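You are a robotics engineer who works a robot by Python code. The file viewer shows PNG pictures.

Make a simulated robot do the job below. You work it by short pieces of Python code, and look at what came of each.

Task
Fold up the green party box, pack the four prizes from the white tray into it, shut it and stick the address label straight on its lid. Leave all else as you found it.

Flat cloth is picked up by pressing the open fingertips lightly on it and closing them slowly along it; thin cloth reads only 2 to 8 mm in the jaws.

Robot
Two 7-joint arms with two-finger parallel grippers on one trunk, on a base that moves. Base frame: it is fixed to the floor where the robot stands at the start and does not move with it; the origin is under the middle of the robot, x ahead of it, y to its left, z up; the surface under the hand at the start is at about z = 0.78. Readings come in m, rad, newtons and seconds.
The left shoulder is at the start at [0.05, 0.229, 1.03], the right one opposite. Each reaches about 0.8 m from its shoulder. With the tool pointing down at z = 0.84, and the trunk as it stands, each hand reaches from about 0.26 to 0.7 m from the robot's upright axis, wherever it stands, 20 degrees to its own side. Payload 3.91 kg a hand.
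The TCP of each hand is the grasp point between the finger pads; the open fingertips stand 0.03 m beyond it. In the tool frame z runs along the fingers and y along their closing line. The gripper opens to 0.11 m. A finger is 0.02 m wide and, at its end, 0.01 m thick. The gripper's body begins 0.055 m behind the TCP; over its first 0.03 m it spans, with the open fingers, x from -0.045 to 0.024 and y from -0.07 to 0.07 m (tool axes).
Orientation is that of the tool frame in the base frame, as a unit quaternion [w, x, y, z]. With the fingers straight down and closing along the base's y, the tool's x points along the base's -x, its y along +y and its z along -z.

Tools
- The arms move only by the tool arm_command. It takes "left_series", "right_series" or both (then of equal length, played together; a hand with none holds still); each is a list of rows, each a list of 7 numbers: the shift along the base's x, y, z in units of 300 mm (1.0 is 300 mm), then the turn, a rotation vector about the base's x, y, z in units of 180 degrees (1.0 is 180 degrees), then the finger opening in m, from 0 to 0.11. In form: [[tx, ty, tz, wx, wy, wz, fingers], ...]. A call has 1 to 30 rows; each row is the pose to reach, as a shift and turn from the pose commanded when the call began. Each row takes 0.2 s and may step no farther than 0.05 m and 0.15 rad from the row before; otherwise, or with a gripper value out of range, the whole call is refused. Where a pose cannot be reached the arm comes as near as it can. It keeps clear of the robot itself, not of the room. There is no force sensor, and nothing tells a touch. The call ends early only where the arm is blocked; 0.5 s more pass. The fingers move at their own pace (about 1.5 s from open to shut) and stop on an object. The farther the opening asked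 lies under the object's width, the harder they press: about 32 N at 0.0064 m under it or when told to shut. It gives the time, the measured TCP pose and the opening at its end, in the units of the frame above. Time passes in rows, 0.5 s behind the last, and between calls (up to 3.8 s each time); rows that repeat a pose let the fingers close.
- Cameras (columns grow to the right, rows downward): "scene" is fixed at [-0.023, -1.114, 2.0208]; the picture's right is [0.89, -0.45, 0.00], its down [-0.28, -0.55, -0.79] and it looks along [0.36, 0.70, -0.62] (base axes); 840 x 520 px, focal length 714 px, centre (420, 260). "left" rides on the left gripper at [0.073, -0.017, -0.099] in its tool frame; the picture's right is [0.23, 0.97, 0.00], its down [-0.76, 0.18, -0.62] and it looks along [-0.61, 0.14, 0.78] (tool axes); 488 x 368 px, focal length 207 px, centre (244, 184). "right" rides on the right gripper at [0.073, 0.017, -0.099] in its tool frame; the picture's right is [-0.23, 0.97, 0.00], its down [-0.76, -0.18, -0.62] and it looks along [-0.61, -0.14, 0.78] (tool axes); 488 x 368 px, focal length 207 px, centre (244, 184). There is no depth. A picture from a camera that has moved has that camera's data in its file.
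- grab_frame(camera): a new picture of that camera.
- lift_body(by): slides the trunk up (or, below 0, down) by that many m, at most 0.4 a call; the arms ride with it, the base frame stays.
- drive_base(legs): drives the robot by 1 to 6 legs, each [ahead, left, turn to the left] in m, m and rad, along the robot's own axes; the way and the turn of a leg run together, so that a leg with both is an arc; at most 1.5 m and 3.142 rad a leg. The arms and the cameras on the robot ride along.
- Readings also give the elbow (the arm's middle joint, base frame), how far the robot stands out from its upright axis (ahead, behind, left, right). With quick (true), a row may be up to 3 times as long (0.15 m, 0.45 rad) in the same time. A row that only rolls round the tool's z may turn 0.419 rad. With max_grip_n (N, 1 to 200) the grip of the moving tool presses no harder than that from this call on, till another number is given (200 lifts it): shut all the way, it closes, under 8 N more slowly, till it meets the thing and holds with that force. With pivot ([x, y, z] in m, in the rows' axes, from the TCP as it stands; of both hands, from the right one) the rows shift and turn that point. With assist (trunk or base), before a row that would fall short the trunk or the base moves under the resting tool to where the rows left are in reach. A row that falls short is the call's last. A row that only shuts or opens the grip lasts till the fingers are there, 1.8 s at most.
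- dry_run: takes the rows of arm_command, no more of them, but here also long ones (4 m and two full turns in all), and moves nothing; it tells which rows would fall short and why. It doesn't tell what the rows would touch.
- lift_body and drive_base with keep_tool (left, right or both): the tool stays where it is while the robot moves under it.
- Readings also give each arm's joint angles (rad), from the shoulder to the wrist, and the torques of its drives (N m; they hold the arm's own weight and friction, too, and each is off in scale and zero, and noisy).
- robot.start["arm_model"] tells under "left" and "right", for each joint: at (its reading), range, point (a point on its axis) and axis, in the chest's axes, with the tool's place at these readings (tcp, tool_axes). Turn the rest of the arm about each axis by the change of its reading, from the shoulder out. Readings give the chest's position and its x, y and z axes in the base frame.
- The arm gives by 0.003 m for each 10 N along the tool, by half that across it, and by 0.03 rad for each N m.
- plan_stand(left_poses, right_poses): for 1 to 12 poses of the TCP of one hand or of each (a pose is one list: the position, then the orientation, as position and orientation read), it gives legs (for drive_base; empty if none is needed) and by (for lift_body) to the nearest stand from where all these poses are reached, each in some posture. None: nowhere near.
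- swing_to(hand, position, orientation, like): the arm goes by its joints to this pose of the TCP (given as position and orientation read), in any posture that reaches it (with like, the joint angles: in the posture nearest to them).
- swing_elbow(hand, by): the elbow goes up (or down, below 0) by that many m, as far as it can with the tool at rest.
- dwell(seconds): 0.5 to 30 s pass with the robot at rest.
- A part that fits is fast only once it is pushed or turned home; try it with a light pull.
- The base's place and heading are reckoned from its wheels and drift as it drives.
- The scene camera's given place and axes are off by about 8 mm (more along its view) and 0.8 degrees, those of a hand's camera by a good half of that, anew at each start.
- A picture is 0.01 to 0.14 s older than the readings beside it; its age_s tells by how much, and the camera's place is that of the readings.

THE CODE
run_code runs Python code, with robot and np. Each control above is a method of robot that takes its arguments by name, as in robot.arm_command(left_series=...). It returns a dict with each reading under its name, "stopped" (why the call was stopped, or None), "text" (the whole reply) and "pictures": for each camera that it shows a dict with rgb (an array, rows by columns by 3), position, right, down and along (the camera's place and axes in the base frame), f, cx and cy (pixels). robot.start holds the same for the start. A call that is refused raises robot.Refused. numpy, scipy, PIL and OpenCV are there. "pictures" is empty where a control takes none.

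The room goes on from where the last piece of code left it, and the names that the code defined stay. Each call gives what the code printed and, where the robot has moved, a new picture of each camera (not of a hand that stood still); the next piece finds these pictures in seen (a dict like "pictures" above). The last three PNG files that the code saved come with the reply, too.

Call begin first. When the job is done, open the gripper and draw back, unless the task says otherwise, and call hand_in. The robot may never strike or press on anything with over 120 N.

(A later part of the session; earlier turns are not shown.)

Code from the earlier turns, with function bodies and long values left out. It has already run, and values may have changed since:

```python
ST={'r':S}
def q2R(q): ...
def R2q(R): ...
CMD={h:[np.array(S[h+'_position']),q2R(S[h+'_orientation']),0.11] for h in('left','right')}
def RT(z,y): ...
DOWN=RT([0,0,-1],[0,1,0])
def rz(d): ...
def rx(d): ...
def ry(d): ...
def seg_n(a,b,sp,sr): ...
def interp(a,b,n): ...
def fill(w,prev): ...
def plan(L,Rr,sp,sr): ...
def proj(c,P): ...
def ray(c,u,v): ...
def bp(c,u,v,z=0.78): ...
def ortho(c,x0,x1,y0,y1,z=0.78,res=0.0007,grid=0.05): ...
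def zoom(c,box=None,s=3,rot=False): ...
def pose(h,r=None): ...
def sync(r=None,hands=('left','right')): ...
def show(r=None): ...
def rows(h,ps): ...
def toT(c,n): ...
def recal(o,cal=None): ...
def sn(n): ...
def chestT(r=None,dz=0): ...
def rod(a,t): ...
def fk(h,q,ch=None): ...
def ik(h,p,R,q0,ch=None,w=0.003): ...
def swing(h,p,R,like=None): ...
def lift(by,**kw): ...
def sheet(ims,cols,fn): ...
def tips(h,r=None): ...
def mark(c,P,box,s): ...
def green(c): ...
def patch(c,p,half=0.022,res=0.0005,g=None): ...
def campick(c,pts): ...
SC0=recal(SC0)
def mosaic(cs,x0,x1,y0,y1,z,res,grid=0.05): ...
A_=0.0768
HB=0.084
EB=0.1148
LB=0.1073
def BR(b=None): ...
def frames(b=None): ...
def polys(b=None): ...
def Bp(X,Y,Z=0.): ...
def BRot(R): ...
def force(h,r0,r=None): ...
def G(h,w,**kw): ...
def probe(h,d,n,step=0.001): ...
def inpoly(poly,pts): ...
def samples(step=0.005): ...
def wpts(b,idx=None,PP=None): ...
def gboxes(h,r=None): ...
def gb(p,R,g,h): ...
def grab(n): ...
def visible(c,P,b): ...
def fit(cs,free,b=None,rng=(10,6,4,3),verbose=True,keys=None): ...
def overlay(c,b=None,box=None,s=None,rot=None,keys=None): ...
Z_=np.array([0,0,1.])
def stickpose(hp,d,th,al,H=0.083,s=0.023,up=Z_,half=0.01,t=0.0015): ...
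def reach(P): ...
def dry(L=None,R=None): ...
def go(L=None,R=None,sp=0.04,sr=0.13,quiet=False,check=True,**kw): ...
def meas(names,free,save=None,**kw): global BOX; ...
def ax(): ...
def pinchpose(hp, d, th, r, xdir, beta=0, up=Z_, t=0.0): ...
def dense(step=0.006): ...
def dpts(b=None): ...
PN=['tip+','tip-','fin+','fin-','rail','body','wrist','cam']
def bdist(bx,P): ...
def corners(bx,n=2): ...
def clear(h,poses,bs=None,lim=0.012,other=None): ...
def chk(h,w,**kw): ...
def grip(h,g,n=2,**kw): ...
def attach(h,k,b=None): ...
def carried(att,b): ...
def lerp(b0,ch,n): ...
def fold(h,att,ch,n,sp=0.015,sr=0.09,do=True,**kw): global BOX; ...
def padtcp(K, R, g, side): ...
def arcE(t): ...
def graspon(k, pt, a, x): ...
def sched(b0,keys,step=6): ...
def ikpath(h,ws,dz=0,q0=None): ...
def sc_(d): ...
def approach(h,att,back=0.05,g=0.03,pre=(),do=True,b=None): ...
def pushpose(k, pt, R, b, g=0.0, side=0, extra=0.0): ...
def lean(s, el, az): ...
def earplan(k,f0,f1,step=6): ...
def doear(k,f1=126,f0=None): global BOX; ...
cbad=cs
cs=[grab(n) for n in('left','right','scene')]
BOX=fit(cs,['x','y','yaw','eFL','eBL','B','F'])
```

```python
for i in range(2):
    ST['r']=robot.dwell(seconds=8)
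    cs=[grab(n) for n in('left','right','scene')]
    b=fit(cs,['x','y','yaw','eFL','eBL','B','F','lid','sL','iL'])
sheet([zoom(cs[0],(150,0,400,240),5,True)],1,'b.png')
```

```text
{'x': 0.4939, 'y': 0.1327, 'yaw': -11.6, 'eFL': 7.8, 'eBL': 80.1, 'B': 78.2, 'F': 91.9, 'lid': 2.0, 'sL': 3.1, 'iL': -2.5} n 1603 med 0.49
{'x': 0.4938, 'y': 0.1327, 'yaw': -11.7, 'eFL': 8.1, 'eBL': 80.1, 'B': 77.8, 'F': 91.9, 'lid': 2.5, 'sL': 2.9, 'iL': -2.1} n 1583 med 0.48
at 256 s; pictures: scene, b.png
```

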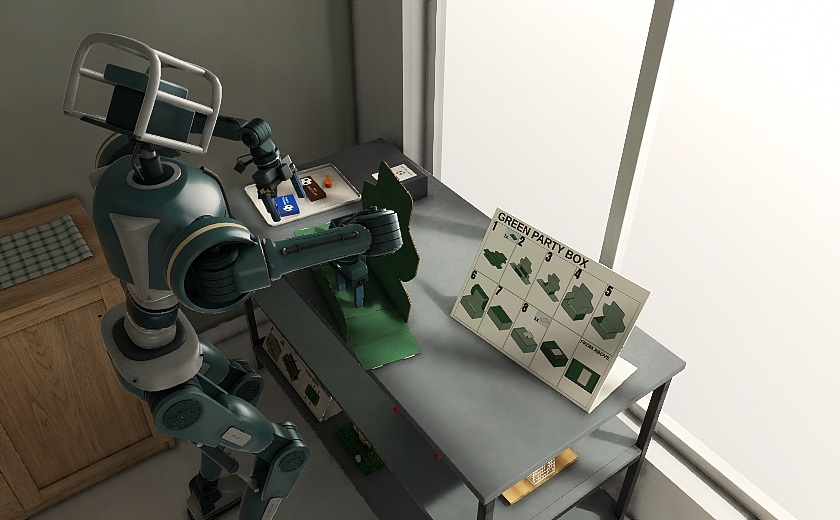

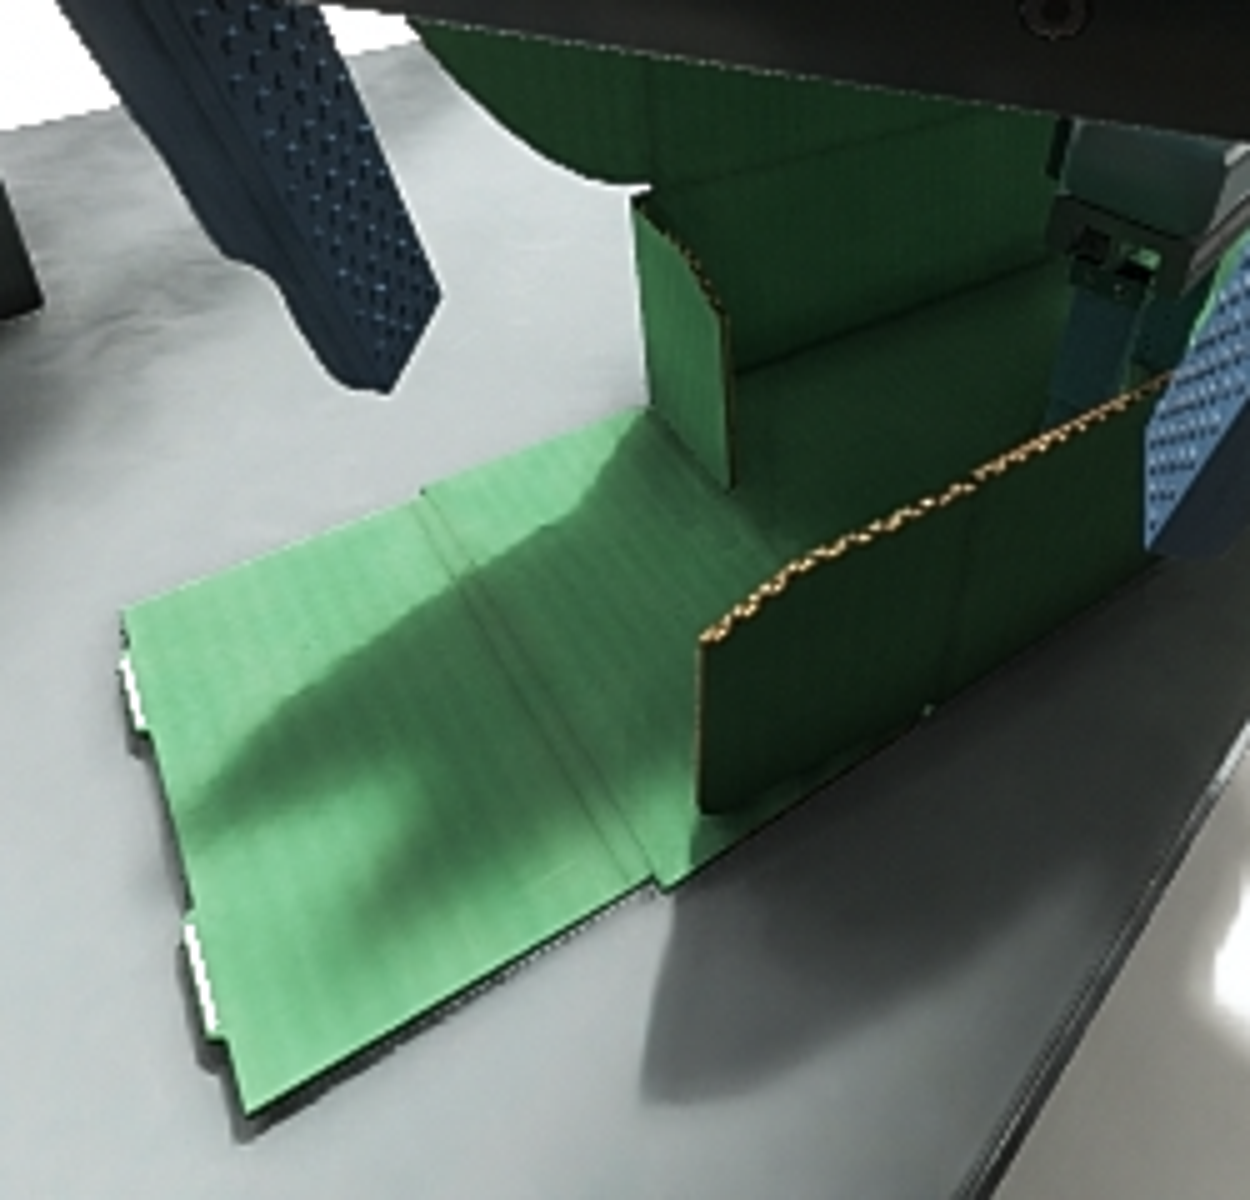

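```python
BOX.update(b);BOX.update(B=79.5,lid=0.5,sL=1,iL=0)
go(R=[(CMD['right'][0]+[0,0,0.02],),(CMD['right'][0]+[-0.01,0,0.11],)],sp=0.02,quiet=True)
cs=meas(['left','right','scene'],['x','y','yaw','F','eFL'])
attF={'right':graspon('F',(-A_-0.066,-0.045),(-1,0),(0,-1)),'left':graspon('F',(-A_-0.066,0.045),(-1,0),(0,1))}
approach('right',attF['right'],0.06,0.035)
grip('right',0.0)
att=attach('right','F')
fold('right',att,dict(yaw=0,x=0.482,y=0.143,F=86),6)
bplan=dict(BOX)
cs=meas(['left','right','scene'],['x','y','yaw','F','eFL','B','eBL'],1)
```

```text
{'x': 0.4942, 'y': 0.1326, 'yaw': -11.7, 'F': 92.1, 'eFL': 5.7} n 2132 med 0.51
clear: free of 20
ok
L [0.4396 0.3522 0.9597] z [ 0.17 -0.3  -0.94] y [ 0.87  0.5  -0.  ] g 0.1098 err [-0.4  2.2 -0.3] [-0.4 -0.1 -0. ] elb [0.24 0.66 1.13] q [ 1.23  1.17 -1.29  2.24  1.45 -1.27  0.  ]
R [0.4125 0.1052 0.8484] z [-0.04  0.01 -1.  ] y [-0.98  0.2   0.04] g 0.0346 err [0.4 1.6 0.9] [-0.1  0.   0. ] elb [ 0.41 -0.16  1.18] q [ 1.66  0.33 -2.09  1.92  1.51 -1.08  0.21]
t 263.1 chest z 1.166
right grip 0.0023
L [0.4395 0.3522 0.9597] z [ 0.17 -0.3  -0.94] y [ 0.87  0.5  -0.  ] g 0.1098 err [-0.5  2.2 -0.3] [-0.4 -0.1 -0. ] elb [0.24 0.66 1.13] q [ 1.23  1.17 -1.29  2.24  1.45 -1.27  0.  ]
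R [0.4002 0.0996 0.8472] z [ 0.07 -0.   -1.  ] y [-1.   -0.   -0.07] g 0.0023 err [-0.4  1.6 -0.1] [-0.1 -0.1  0.2] elb [ 0.41 -0.16  1.2 ] q [ 1.7   0.32 -2.15  2.04  1.35 -1.05  0.19]
t 265.9 chest z 1.1664
{'x': 0.4812, 'y': 0.1424, 'yaw': -0.1, 'F': 87.4, 'eFL': 5.9, 'B': 78.3, 'eBL': 80.7} n 1662 med 0.49
at 266 s; pictures: scene, right, b.png, a.png
```

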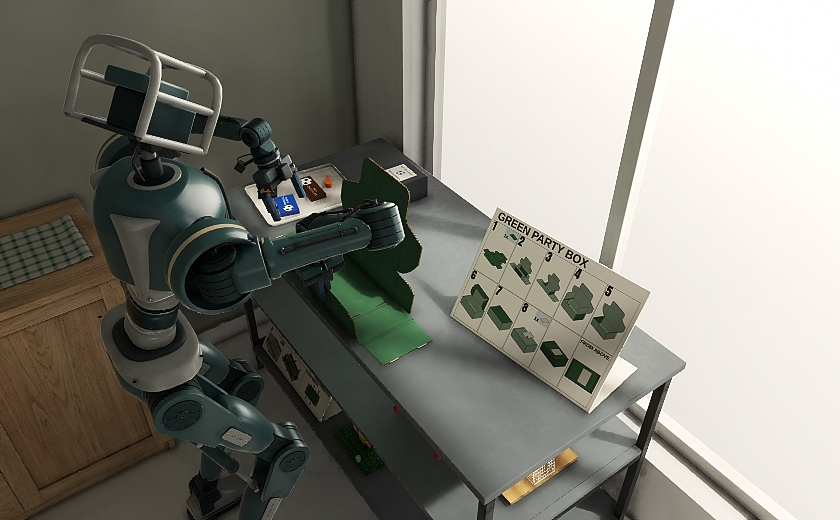

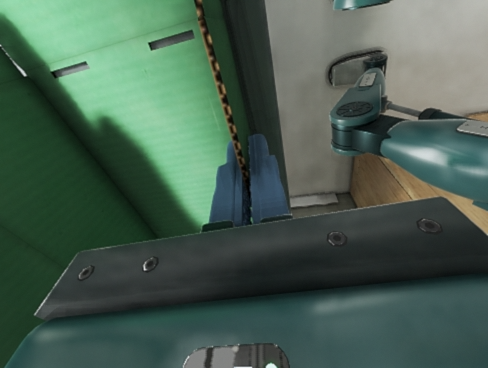

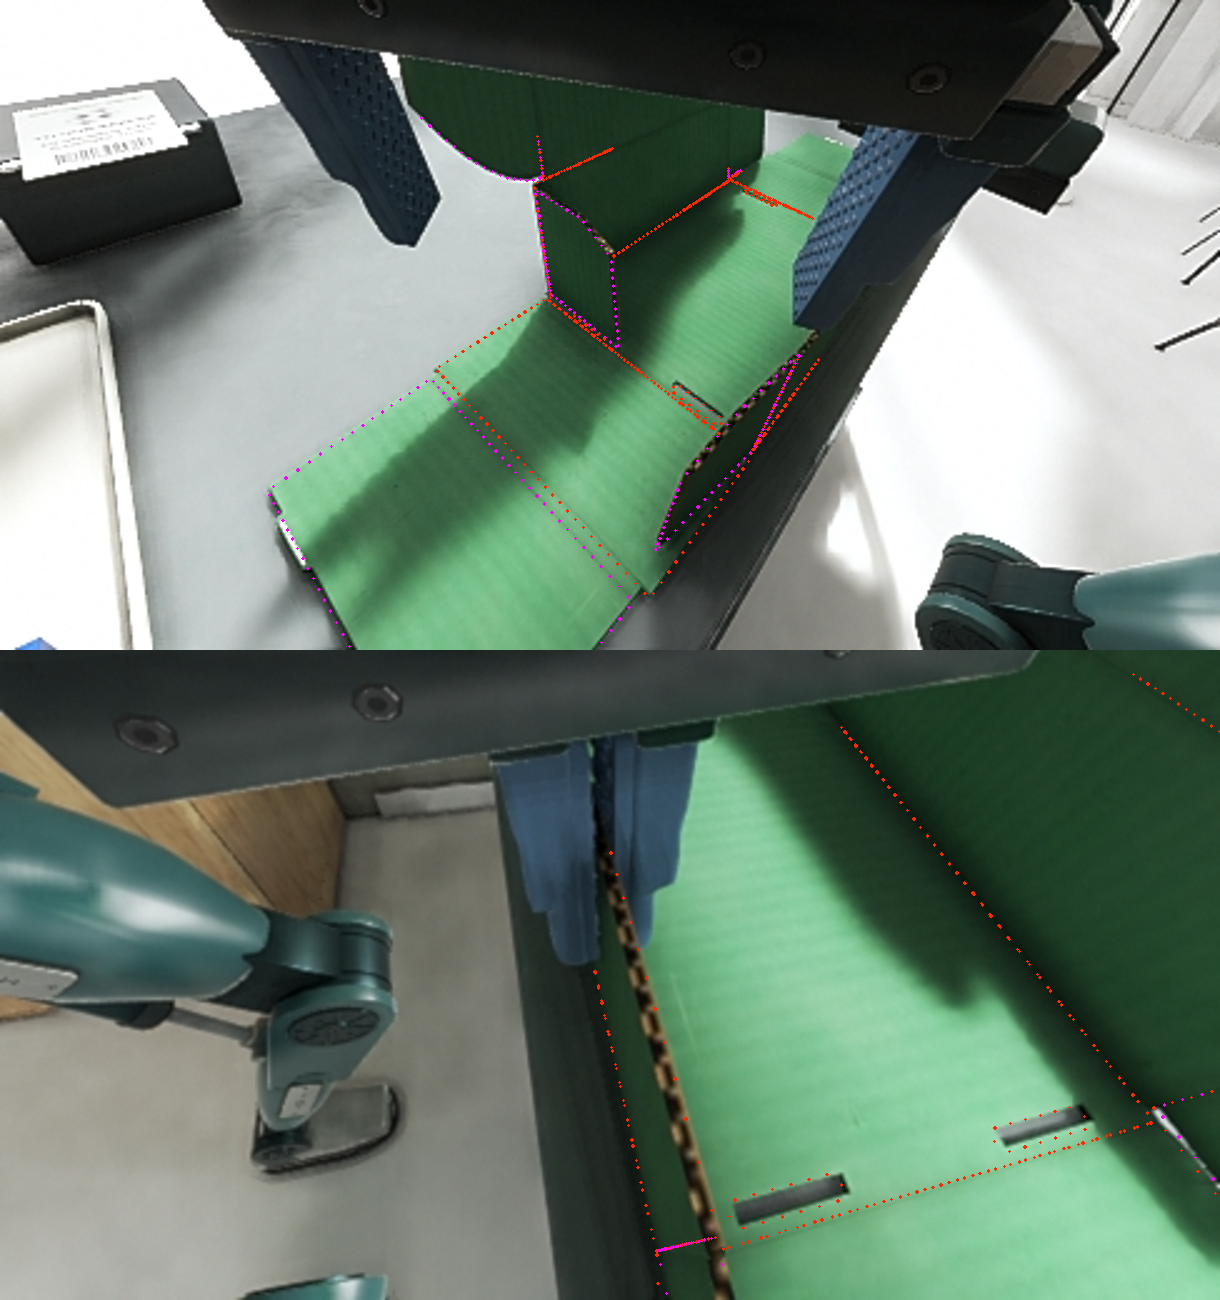

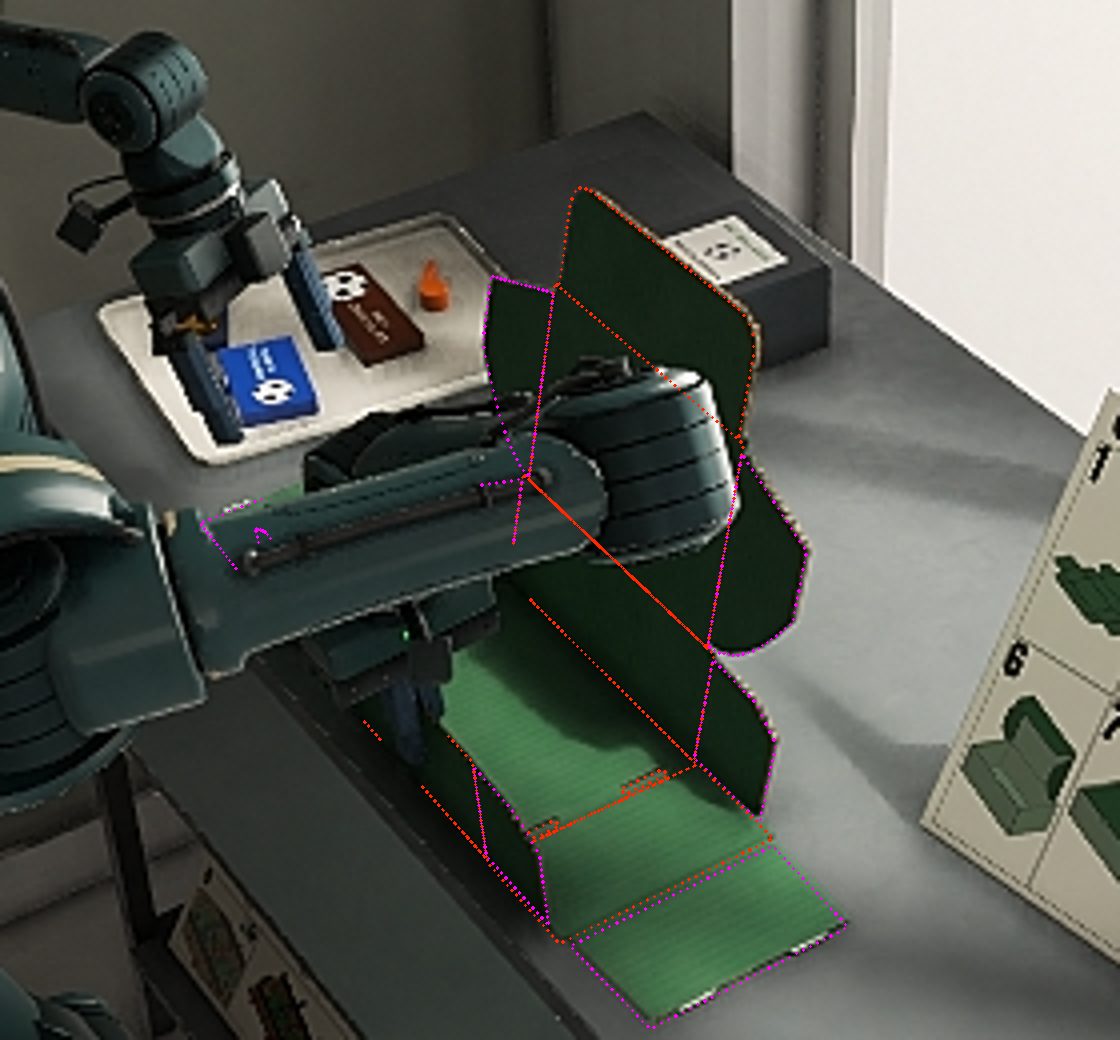

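```python
def doear(k,f1=127,pt=(0.042,0.056),stop=50):
    global BOX
    s=1 if k[2]=='L' else -1;t=1 if k[1]=='B' else -1;h='left' if s>0 else 'right';o='right' if s>0 else 'left';eX,eY=ax()
    ws,bs=earplan(k,BOX[k]-10,stop,pt=pt);p,R,_=ws[0]
    w=[(Bp(0.06,s*0.30,0.13),R,0.0),(p+eY*s*0.045+eX*t*0.005+Z_*0.02,),(p,)]
    if t<0: w=[(Bp(-0.05,s*0.22,0.16),R,0.0),(p+Z_*0.075,),(p,)]
    if chk(h,w): return
    G(h,w,sp=0.025,quiet=True)
    G(h,ws,sp=0.012,sr=0.1)
    c=[grab(h),grab(o),grab('scene')];b=fit(c,[k,'x','y','yaw',k[1]],bs[-1]);overlay(c[0],b).save('c.png')
    if abs(b[k]-stop)>10 or abs(b['yaw']-BOX['yaw'])>2.5: print('not following');return
    ws,bs=earplan(k,stop,f1,pt=pt);G(h,ws,sp=0.012,sr=0.1,quiet=True)
    c=[grab(h),grab(o)];b=fit(c,[k,'x','y','yaw'],bs[-1]);overlay(c[0],b).save('c.png')
    wb,bb=earplan(k,f1,68,12,pt=pt);G(h,wb,sp=0.02,quiet=True)
    BOX[k]=85
def earplan(k,f0,f1,step=6,pt=(0.042,0.056)):
    s=1 if k[2]=='L' else -1;t=1 if k[1]=='B' else -1
    fs=np.linspace(f0,f1,int(np.ceil(abs(f1-f0)/step))+1);bs=[{**BOX,k:f} for f in fs]
    ws=[]
    for f,b in zip(fs,bs):
        R=lean(s,38,np.clip(f-8,-8,22)) if t>0 else lean(s,55,np.clip(10-f,-5,10))
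        ws.append((pushpose(k,(t*(A_+pt[0]),s*(EB+pt[1])),R,b),R,0.0))
    return ws,bs
ws,bs=earplan('eFL',0,128);clear('left',ws,bs,other=CMD['right'])
doear('eFL',128)
cs=meas(['left','right','scene'],['x','y','yaw','eFL','eBL','B','F'],1)
```

```text
clear: tip-/eFL 1mm@20, tip+/eFL 4mm@2, fin-/eFL 5mm@0, fin+/eFL 6mm@0 of 23
clear: tip-/eFL 9mm@24, tip+/eFL 11mm@23 of 28
ok
L [0.4384 0.3226 0.8497] z [-0.05 -0.57 -0.82] y [ 0.07  0.82 -0.57] g 0.0001 err [0.5 1.  0.2] [ 0.1 -0.  -0.1] elb [0.25 0.65 1.07] q [ 0.99  1.08 -1.39  1.94  1.71 -0.96  0.57]
R [0.3999 0.0999 0.8481] z [ 0.07 -0.   -1.  ] y [-1.    0.01 -0.07] g 0.0026 err [-0.7  1.9  0.8] [-0.2 -0.1 -0.4] elb [ 0.41 -0.16  1.19] q [ 1.7   0.32 -2.14  2.04  1.35 -1.06  0.2 ]
t 272.3 chest z 1.1629
{'eFL': 44.1, 'x': 0.4826, 'y': 0.1421, 'yaw': -1.1, 'F': 87.4} n 1633 med 0.5
{'eFL': 124.9, 'x': 0.4816, 'y': 0.1418, 'yaw': -0.6} n 759 med 0.5
{'x': 0.4827, 'y': 0.143, 'yaw': -0.1, 'eFL': 80.5, 'eBL': 81.5, 'B': 78.8, 'F': 86.3} n 1675 med 0.5
at 277 s; pictures: scene, left, c.png, b.png, a.png
```

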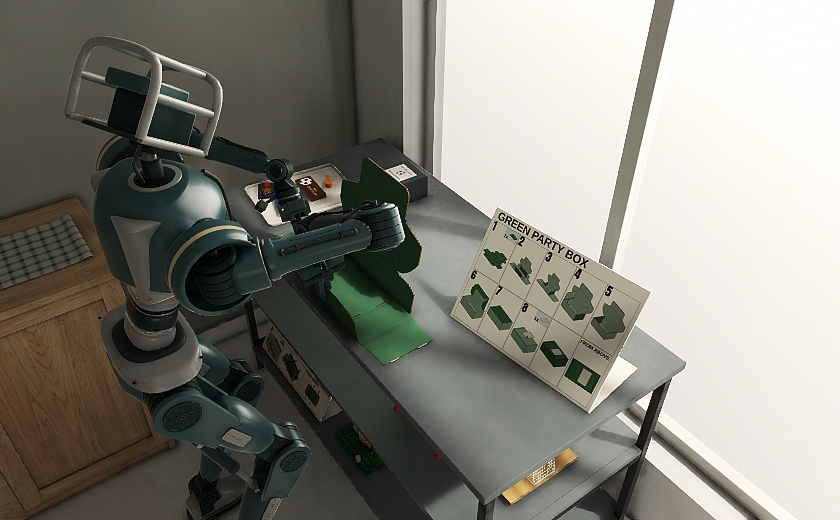

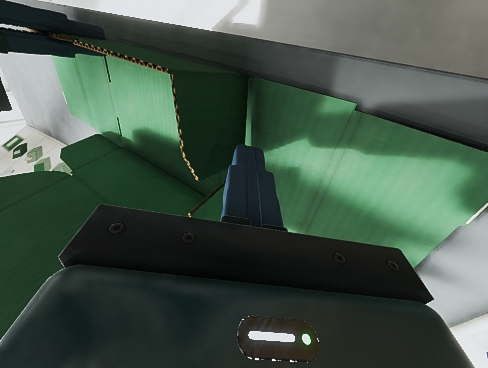

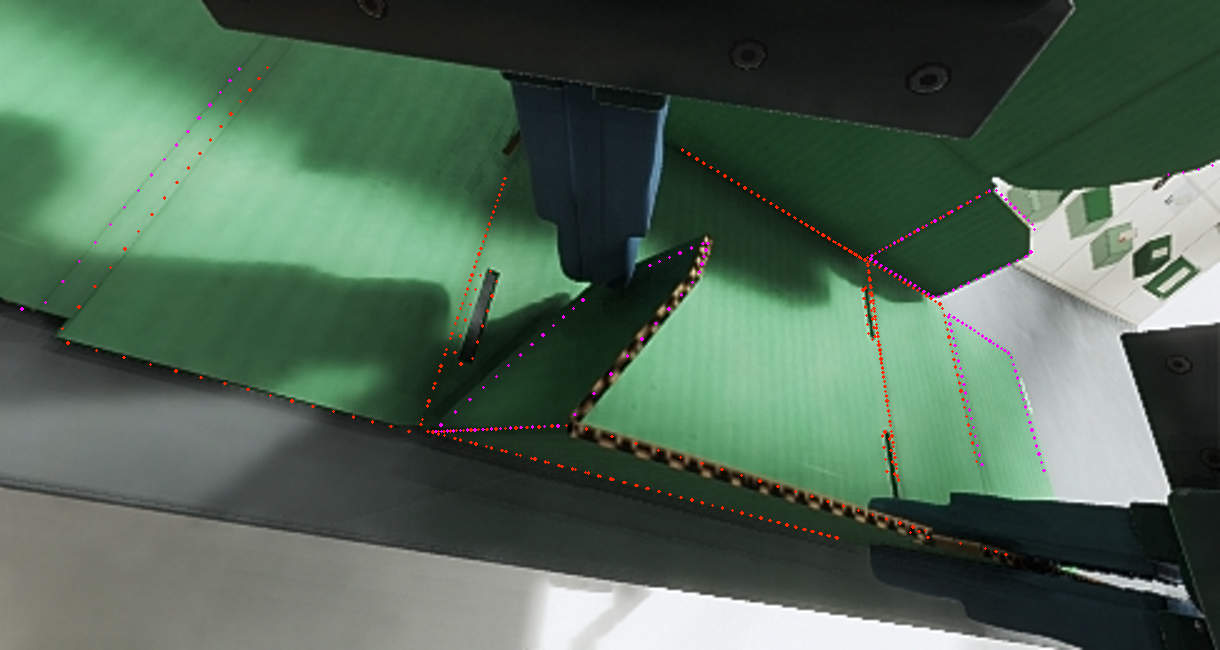

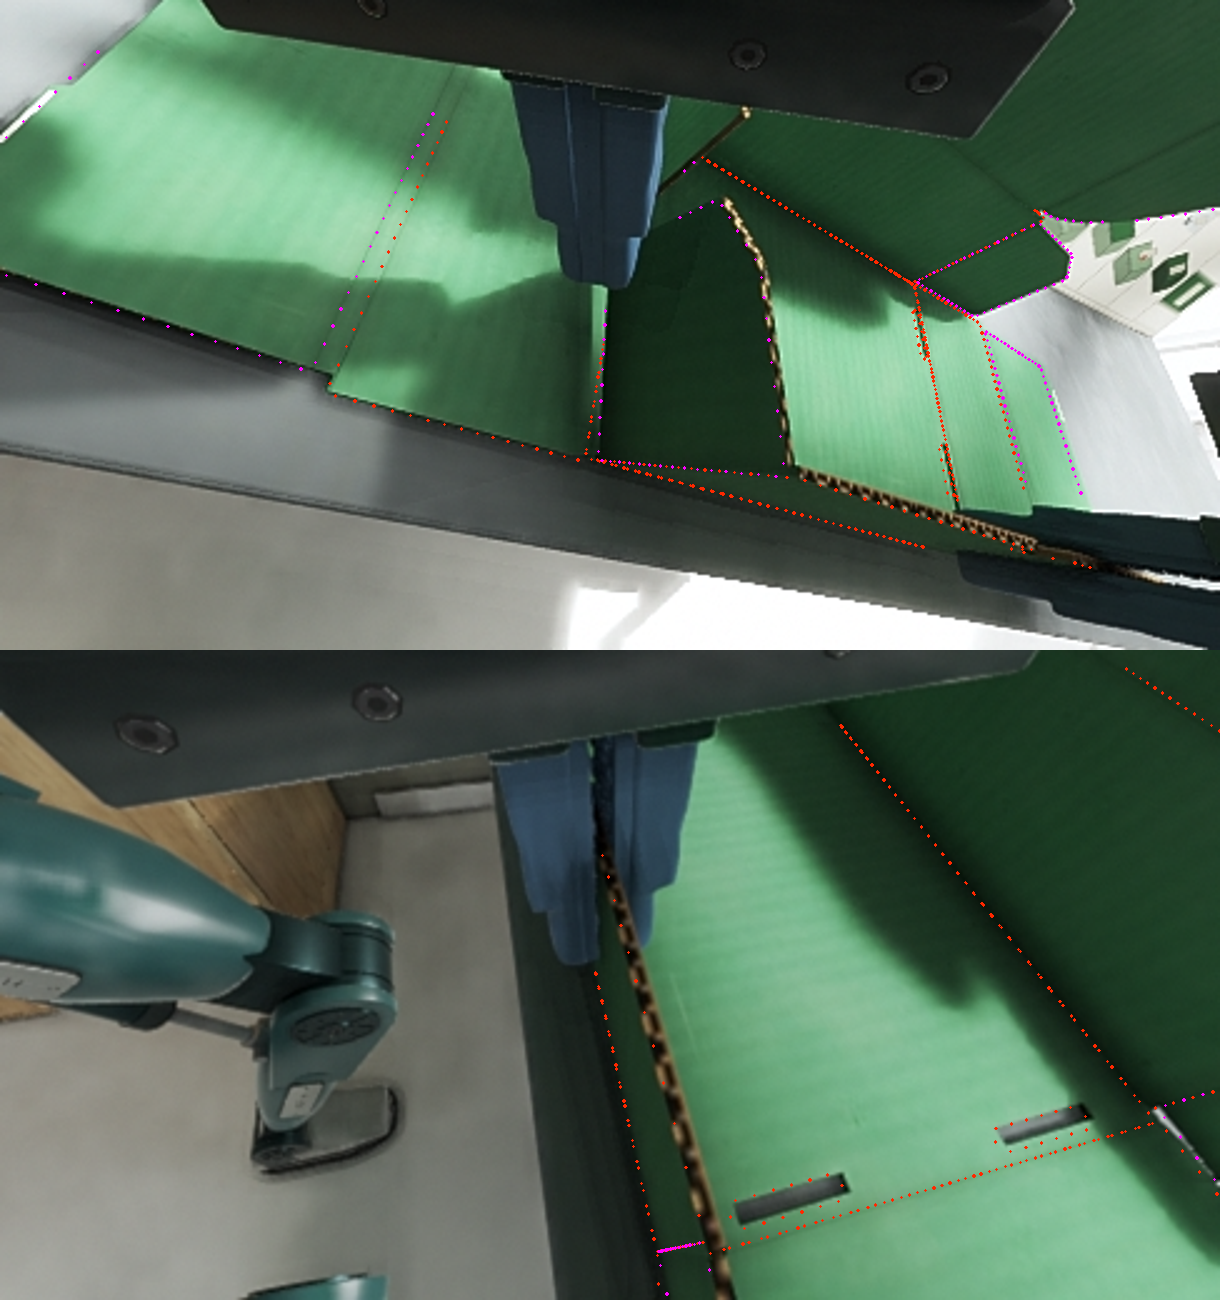

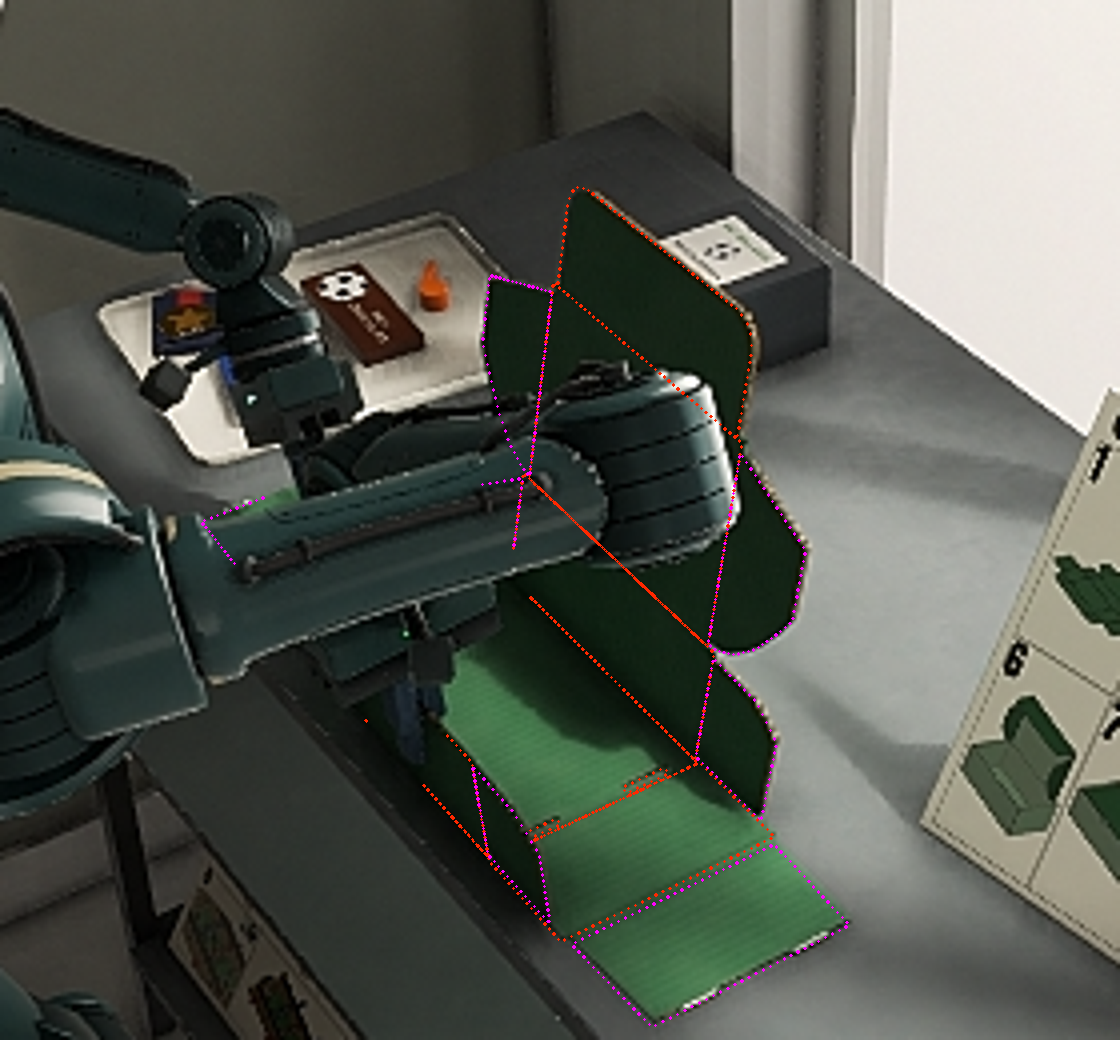

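```python
go(L=[(CMD['left'][0]+[0,0.04,0.06],)],quiet=True)
attD=graspon('dL',(A_+HB+0.092,LB+0.062),sc_(15),(1,0))
p,R=carried(attD,BOX);print(p,R.as_matrix().round(2))
attD2=graspon('dL',(A_+HB+0.092,LB+0.062),sc_(15),(-1,0))
for a_ in(attD,attD2):
    approach('left',a_,0.055,0.035,pre=[(Bp(0.0,0.27,0.2),)],do=False);ikpath('left',[carried(a_,BOX)])
```

```text
[0.59318766 0.31209834 0.95430507] [[ 0.18 -0.98 -0.05]
 [-0.26  0.   -0.97]
 [ 0.95  0.19 -0.25]]
clear: free of 36
ok
dz 0 max err 0.0000@0 q min [ 1.07  0.76 -1.23  1.16  2.61 -1.23  1.69] max [ 1.07  0.76 -1.23  1.16  2.61 -1.23  1.69]
clear: free of 33
ok
dz 0 max err 0.0001@0 q min [ 0.85  0.65 -0.76  1.16  2.24 -1.37 -1.29] max [ 0.85  0.65 -0.76  1.16  2.24 -1.37 -1.29]
at 278 s; pictures: scene, left
```

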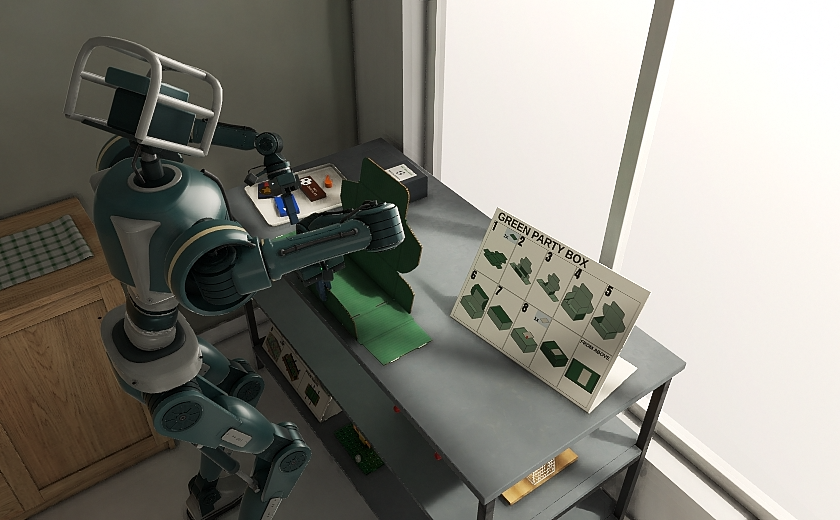

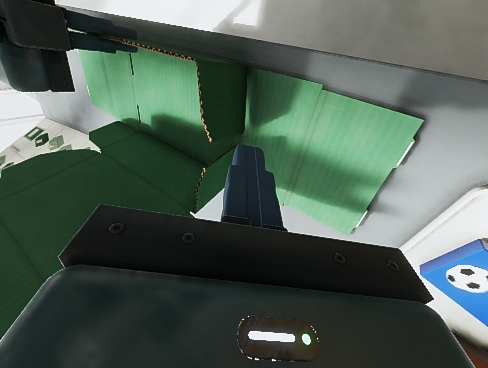

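```python
approach('left',attD2,0.055,0.035,pre=[(Bp(0.0,0.27,0.2),)])
cs=meas(['left','right','scene'],['B','lid','dL'])
grip('left',0.0);att=attach('left','lid')
fold('left',att,dict(B=90.5),4)
b=fit([grab(n) for n in('left','right','scene')],['B','lid'])
grip('left',0.08)
cs=meas(['left','right','scene'],['B','lid','dL'])
ST['r']=robot.dwell(seconds=15)
cs=meas(['left','right','scene'],['B','lid','dL'],1)
```

```text
clear: free of 33
ok
L [0.5932 0.3126 0.9535] z [-0.05 -0.97 -0.25] y [ 0.98 -0.   -0.19] g 0.0351 err [ 0.1  0.5 -0.8] [-0.  -0.  -0.1] elb [0.31 0.57 1.03] q [ 0.93  0.7  -0.95  1.15  2.39 -1.32 -1.36]
R [0.3996 0.1    0.8481] z [ 0.07 -0.   -1.  ] y [-1.   -0.   -0.07] g 0.0021 err [-1.   2.   0.8] [-0.1 -0.1  0.2] elb [ 0.4  -0.16  1.19] q [ 1.7   0.32 -2.14  2.04  1.35 -1.06  0.19]
t 283.2 chest z 1.1621
{'B': 78.7, 'lid': 0.5, 'dL': 0.9} n 1615 med 0.5
left grip 0.0022
L [0.5575 0.3145 0.9569] z [ 0.   -0.97 -0.26] y [ 1.   -0.    0.02] g 0.0021 err [ 0.2  2.3 -0.6] [0.  0.  0.1] elb [0.27 0.6  1.02] q [ 0.8   0.83 -0.87  1.42  2.37 -1.17 -1.48]
R [0.3992 0.099  0.8468] z [ 0.07 -0.   -1.  ] y [-1.   -0.01 -0.07] g 0.0021 err [-1.4  1.  -0.5] [-0.1 -0.1  0.4] elb [ 0.4  -0.16  1.19] q [ 1.7   0.32 -2.14  2.04  1.35 -1.06  0.18]
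t 285.5 chest z 1.1621
{'B': 89.7, 'lid': 1.5} n 1482 med 0.5
left grip 0.0797
{'B': 84.7, 'lid': 1.2, 'dL': 9.8} n 1656 med 0.5
{'B': 84.8, 'lid': 0.5, 'dL': 10.1} n 1652 med 0.5
at 302 s; pictures: scene, left, b.png, a.png
```

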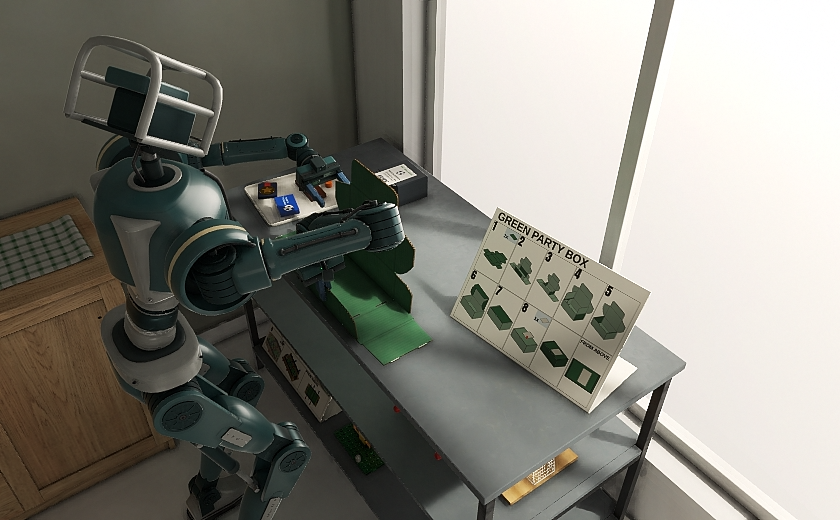

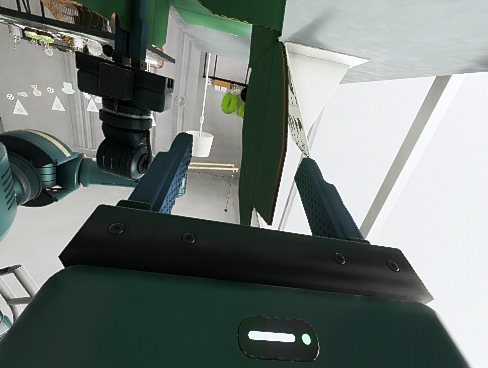

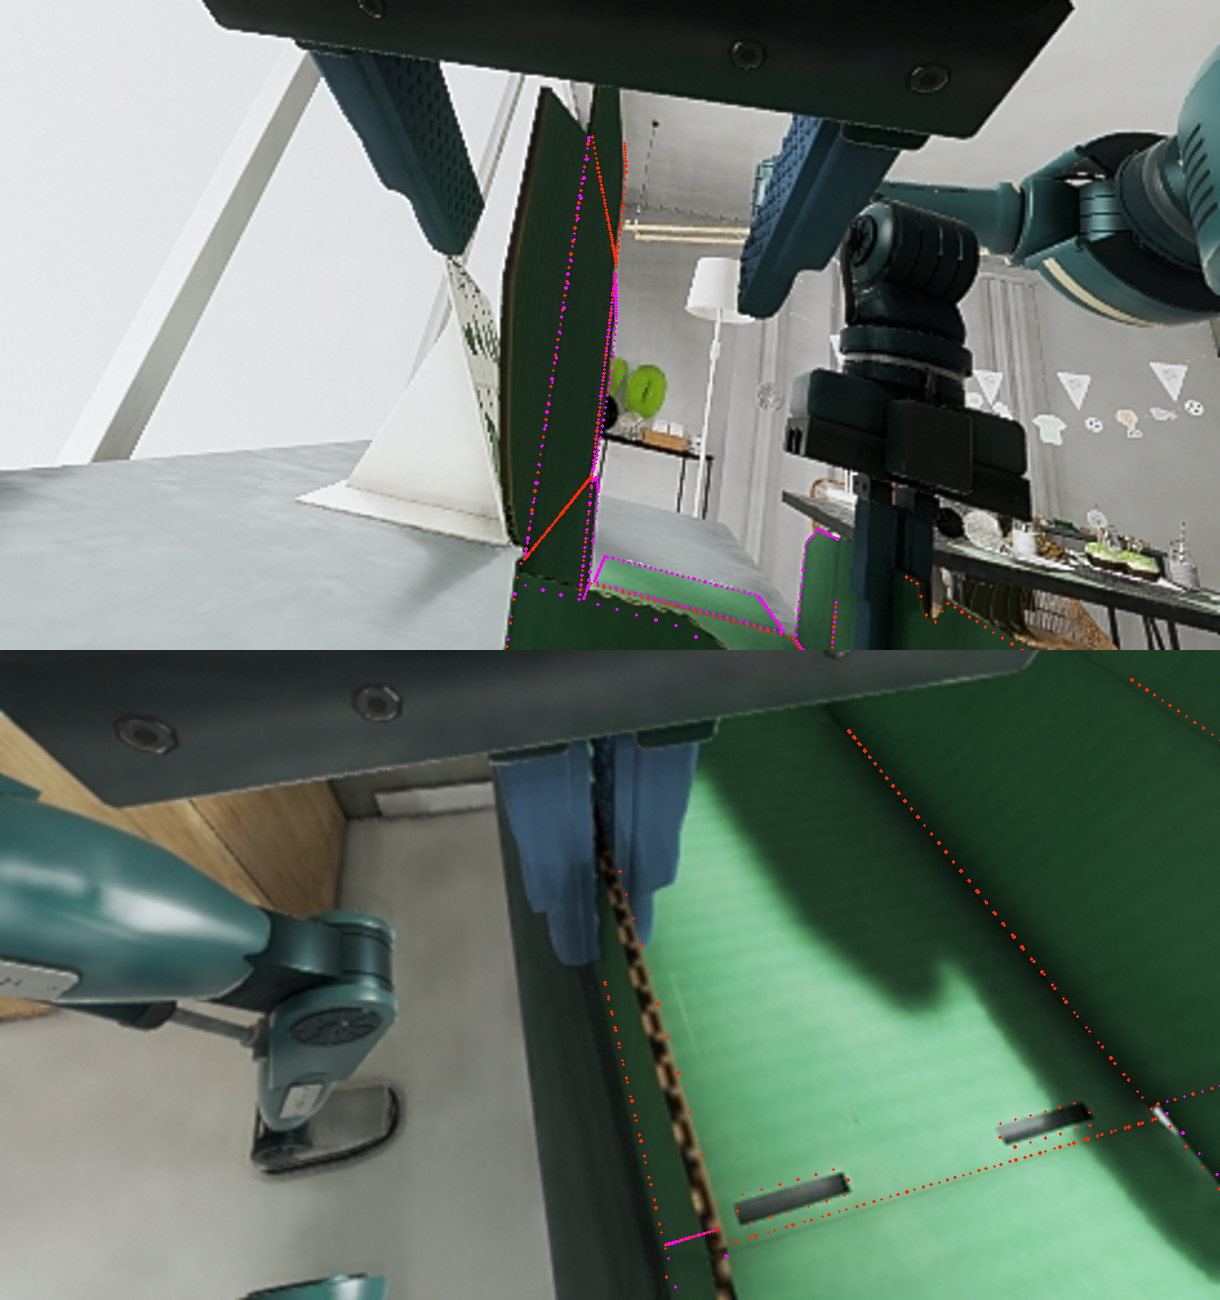

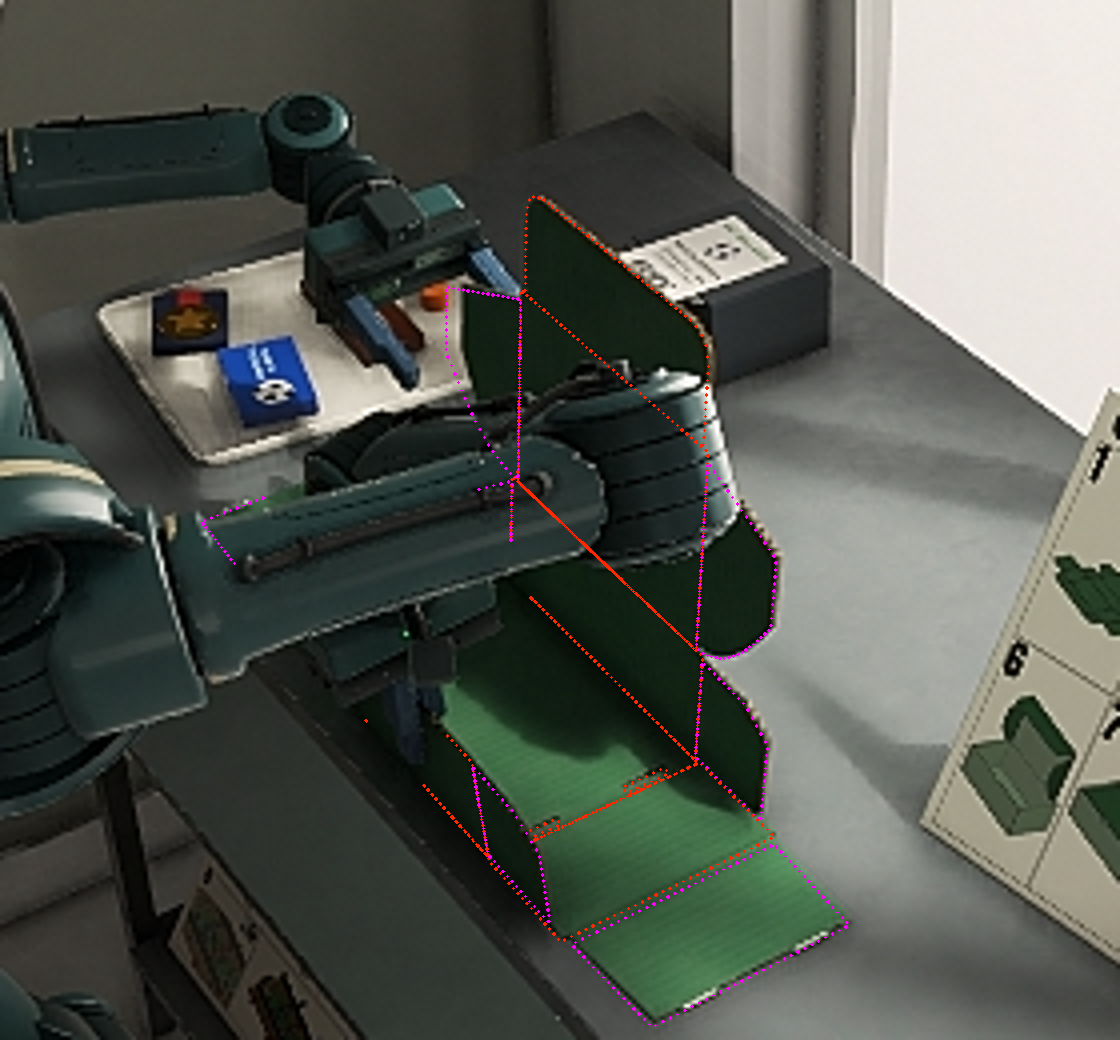

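```python
BOX.update(dL=0,lid=0.5)
c=SC0;c00=bp(c,450.3,315.5,0.78);c10=bp(c,589,413.5,0.78);e=(c10-c00)/np.linalg.norm(c10-c00)
def onplane(c,uv,p,n): d=ray(c,*uv);return c['position']+d*((p-c['position'])@n)/(d@n)
c01=onplane(c,(497.3,207),c00,e);c11=onplane(c,(651.2,292.3),c10,e);print(c00,c10,c01,c11)
def quad(a,b,c_,d,step=0.008):
    n=int(np.linalg.norm(b-a)/step)+2;m=int(np.linalg.norm(d-a)/step)+2
    return np.array([a*(1-s)*(1-t)+b*s*(1-t)+c_*s*t+d*(1-s)*t for s in np.linspace(0,1,n) for t in np.linspace(0,1,m)])
tr=[bp(c,*uv,0.797) for uv in[(244,187),(271,225),(362,196),(331,163)]];print(np.round(tr,3))
dp=[bp(c,*uv,0.78) for uv in[(378,189),(398,206),(427,196.5)]];print(np.round(dp,3))
OBS={'card':quad(c00,c10,c11,c01),'tray':quad(*[t+[0,0,0.006] for t in tr])}
_clear=clear
def clear(h,poses,bs=None,lim=0.012,other=None):
    _clear(h,poses,bs,lim,other)
    for k,P in OBS.items():
        v=min((bdist(bx,P).min(),i,PN[j]) for i,(p,R,g) in enumerate(poses) for j,bx in enumerate(gb(p,R,g,h)))
        if v[0]<0.04: print('   near',k,'%.0fmm@%d %s'%(v[0]*1000,v[1],v[2]))
a=-CMD['left'][1].apply([0,0,1])
go(L=[(CMD['left'][0]+a*0.065,),(Bp(-0.06,0.24,0.17),BRot(rz(-90)*DOWN),0.035)],quiet=True)
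grip('right',0.035)
go(R=[(CMD['right'][0]+Z_*0.07,),(Bp(-0.05,-0.22,0.17),BRot(rz(45)*DOWN))],quiet=True)
cs=meas(['left','right','scene'],['x','y','yaw','F','eFL','B'])
approach('left',attF['left'],0.06,0.035)
grip('left',0.0)
att=attach('left','F')
fold('left',att,dict(yaw=-9,x=0.482,y=0.143,F=86.5),6)
cs=meas(['left','right','scene'],['x','y','yaw','F','B'],1)
for k,pt in(('eFR',(0.042,0.056)),('eBR',(0.024,0.06))):
    ws,bs=earplan(k,-10,130,pt=pt);clear('right',ws,bs,other=CMD['left']);ikpath('right',ws)
```

```text
[ 0.64391147 -0.09973296  0.78      ] [ 0.70301382 -0.51869655  0.78      ] [ 0.79090917 -0.07899629  1.04023574] [ 0.84675959 -0.49841863  1.04500656]
[[0.461 0.709 0.797]
 [0.44  0.482 0.797]
 [0.733 0.457 0.797]
 [0.751 0.676 0.797]]
[[0.806 0.483 0.78 ]
 [0.806 0.37  0.78 ]
 [0.907 0.361 0.78 ]]
right grip 0.0347
{'x': 0.4823, 'y': 0.1424, 'yaw': 0.4, 'F': 86.2, 'eFL': 80.8, 'B': 83.5} n 1391 med 0.46
clear: free of 27
ok
L [0.4012 0.1883 0.8465] z [ 0.07  0.   -1.  ] y [1.   0.   0.07] g 0.035 err [ 0.3  1.4 -0.9] [ 0.2 -0.1 -0.3] elb [0.37 0.49 1.03] q [ 1.08  0.42 -1.5   2.    1.04 -1.63 -0.02]
R [ 0.4325 -0.0761  0.9525] z [ 0.    0.01 -1.  ] y [-0.71  0.71  0.  ] g 0.0347 err [0.2 0.8 1. ] [ 0.3 -0.1  0.1] elb [ 0.29 -0.33  1.23] q [ 2.01  0.96 -2.16  2.15  1.66 -1.25  0.32]
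t 311.3 chest z 1.1634
left grip 0.0027
L [0.4105 0.2016 0.8473] z [ 0.06 -0.01 -1.  ] y [ 0.99 -0.15  0.06] g 0.0027 err [ 1.2  1.5 -0.1] [ 0.  -0.1  0.2] elb [0.36 0.5  1.04] q [ 1.1   0.46 -1.51  2.    1.06 -1.59 -0.21]
R [ 0.4325 -0.0762  0.9526] z [ 0.    0.01 -1.  ] y [-0.71  0.71  0.  ] g 0.0347 err [0.2 0.7 1.1] [ 0.3 -0.1  0.1] elb [ 0.28 -0.32  1.24] q [ 2.02  0.96 -2.16  2.15  1.66 -1.25  0.32]
t 313.9 chest z 1.1633
{'x': 0.4827, 'y': 0.1428, 'yaw': -8.7, 'F': 86.5, 'B': 80.7} n 1274 med 0.48
clear: tip+/eFR 0mm@0, tip-/eFR 0mm@0, fin-/eFR 2mm@0, fin+/eFR 2mm@0 of 25
dz 0 max err 0.0001@0 q min [ 1.43  0.9  -2.14  2.    1.06 -0.62  0.75] max [ 1.51  1.3  -2.03  2.36  1.76 -0.52  1.49]
clear: tip+/eBR -1mm@0, fin+/eBR 0mm@0, tip-/eBR 1mm@0, fin-/eBR 10mm@0 of 25
dz 0 max err 0.0001@0 q min [ 1.18  0.83 -2.39  1.23  2.35 -0.97 -0.19] max [ 1.6   1.14 -1.71  2.    2.54  0.19  0.44]
at 314 s; pictures: scene, right, left, b.png, a.png
```

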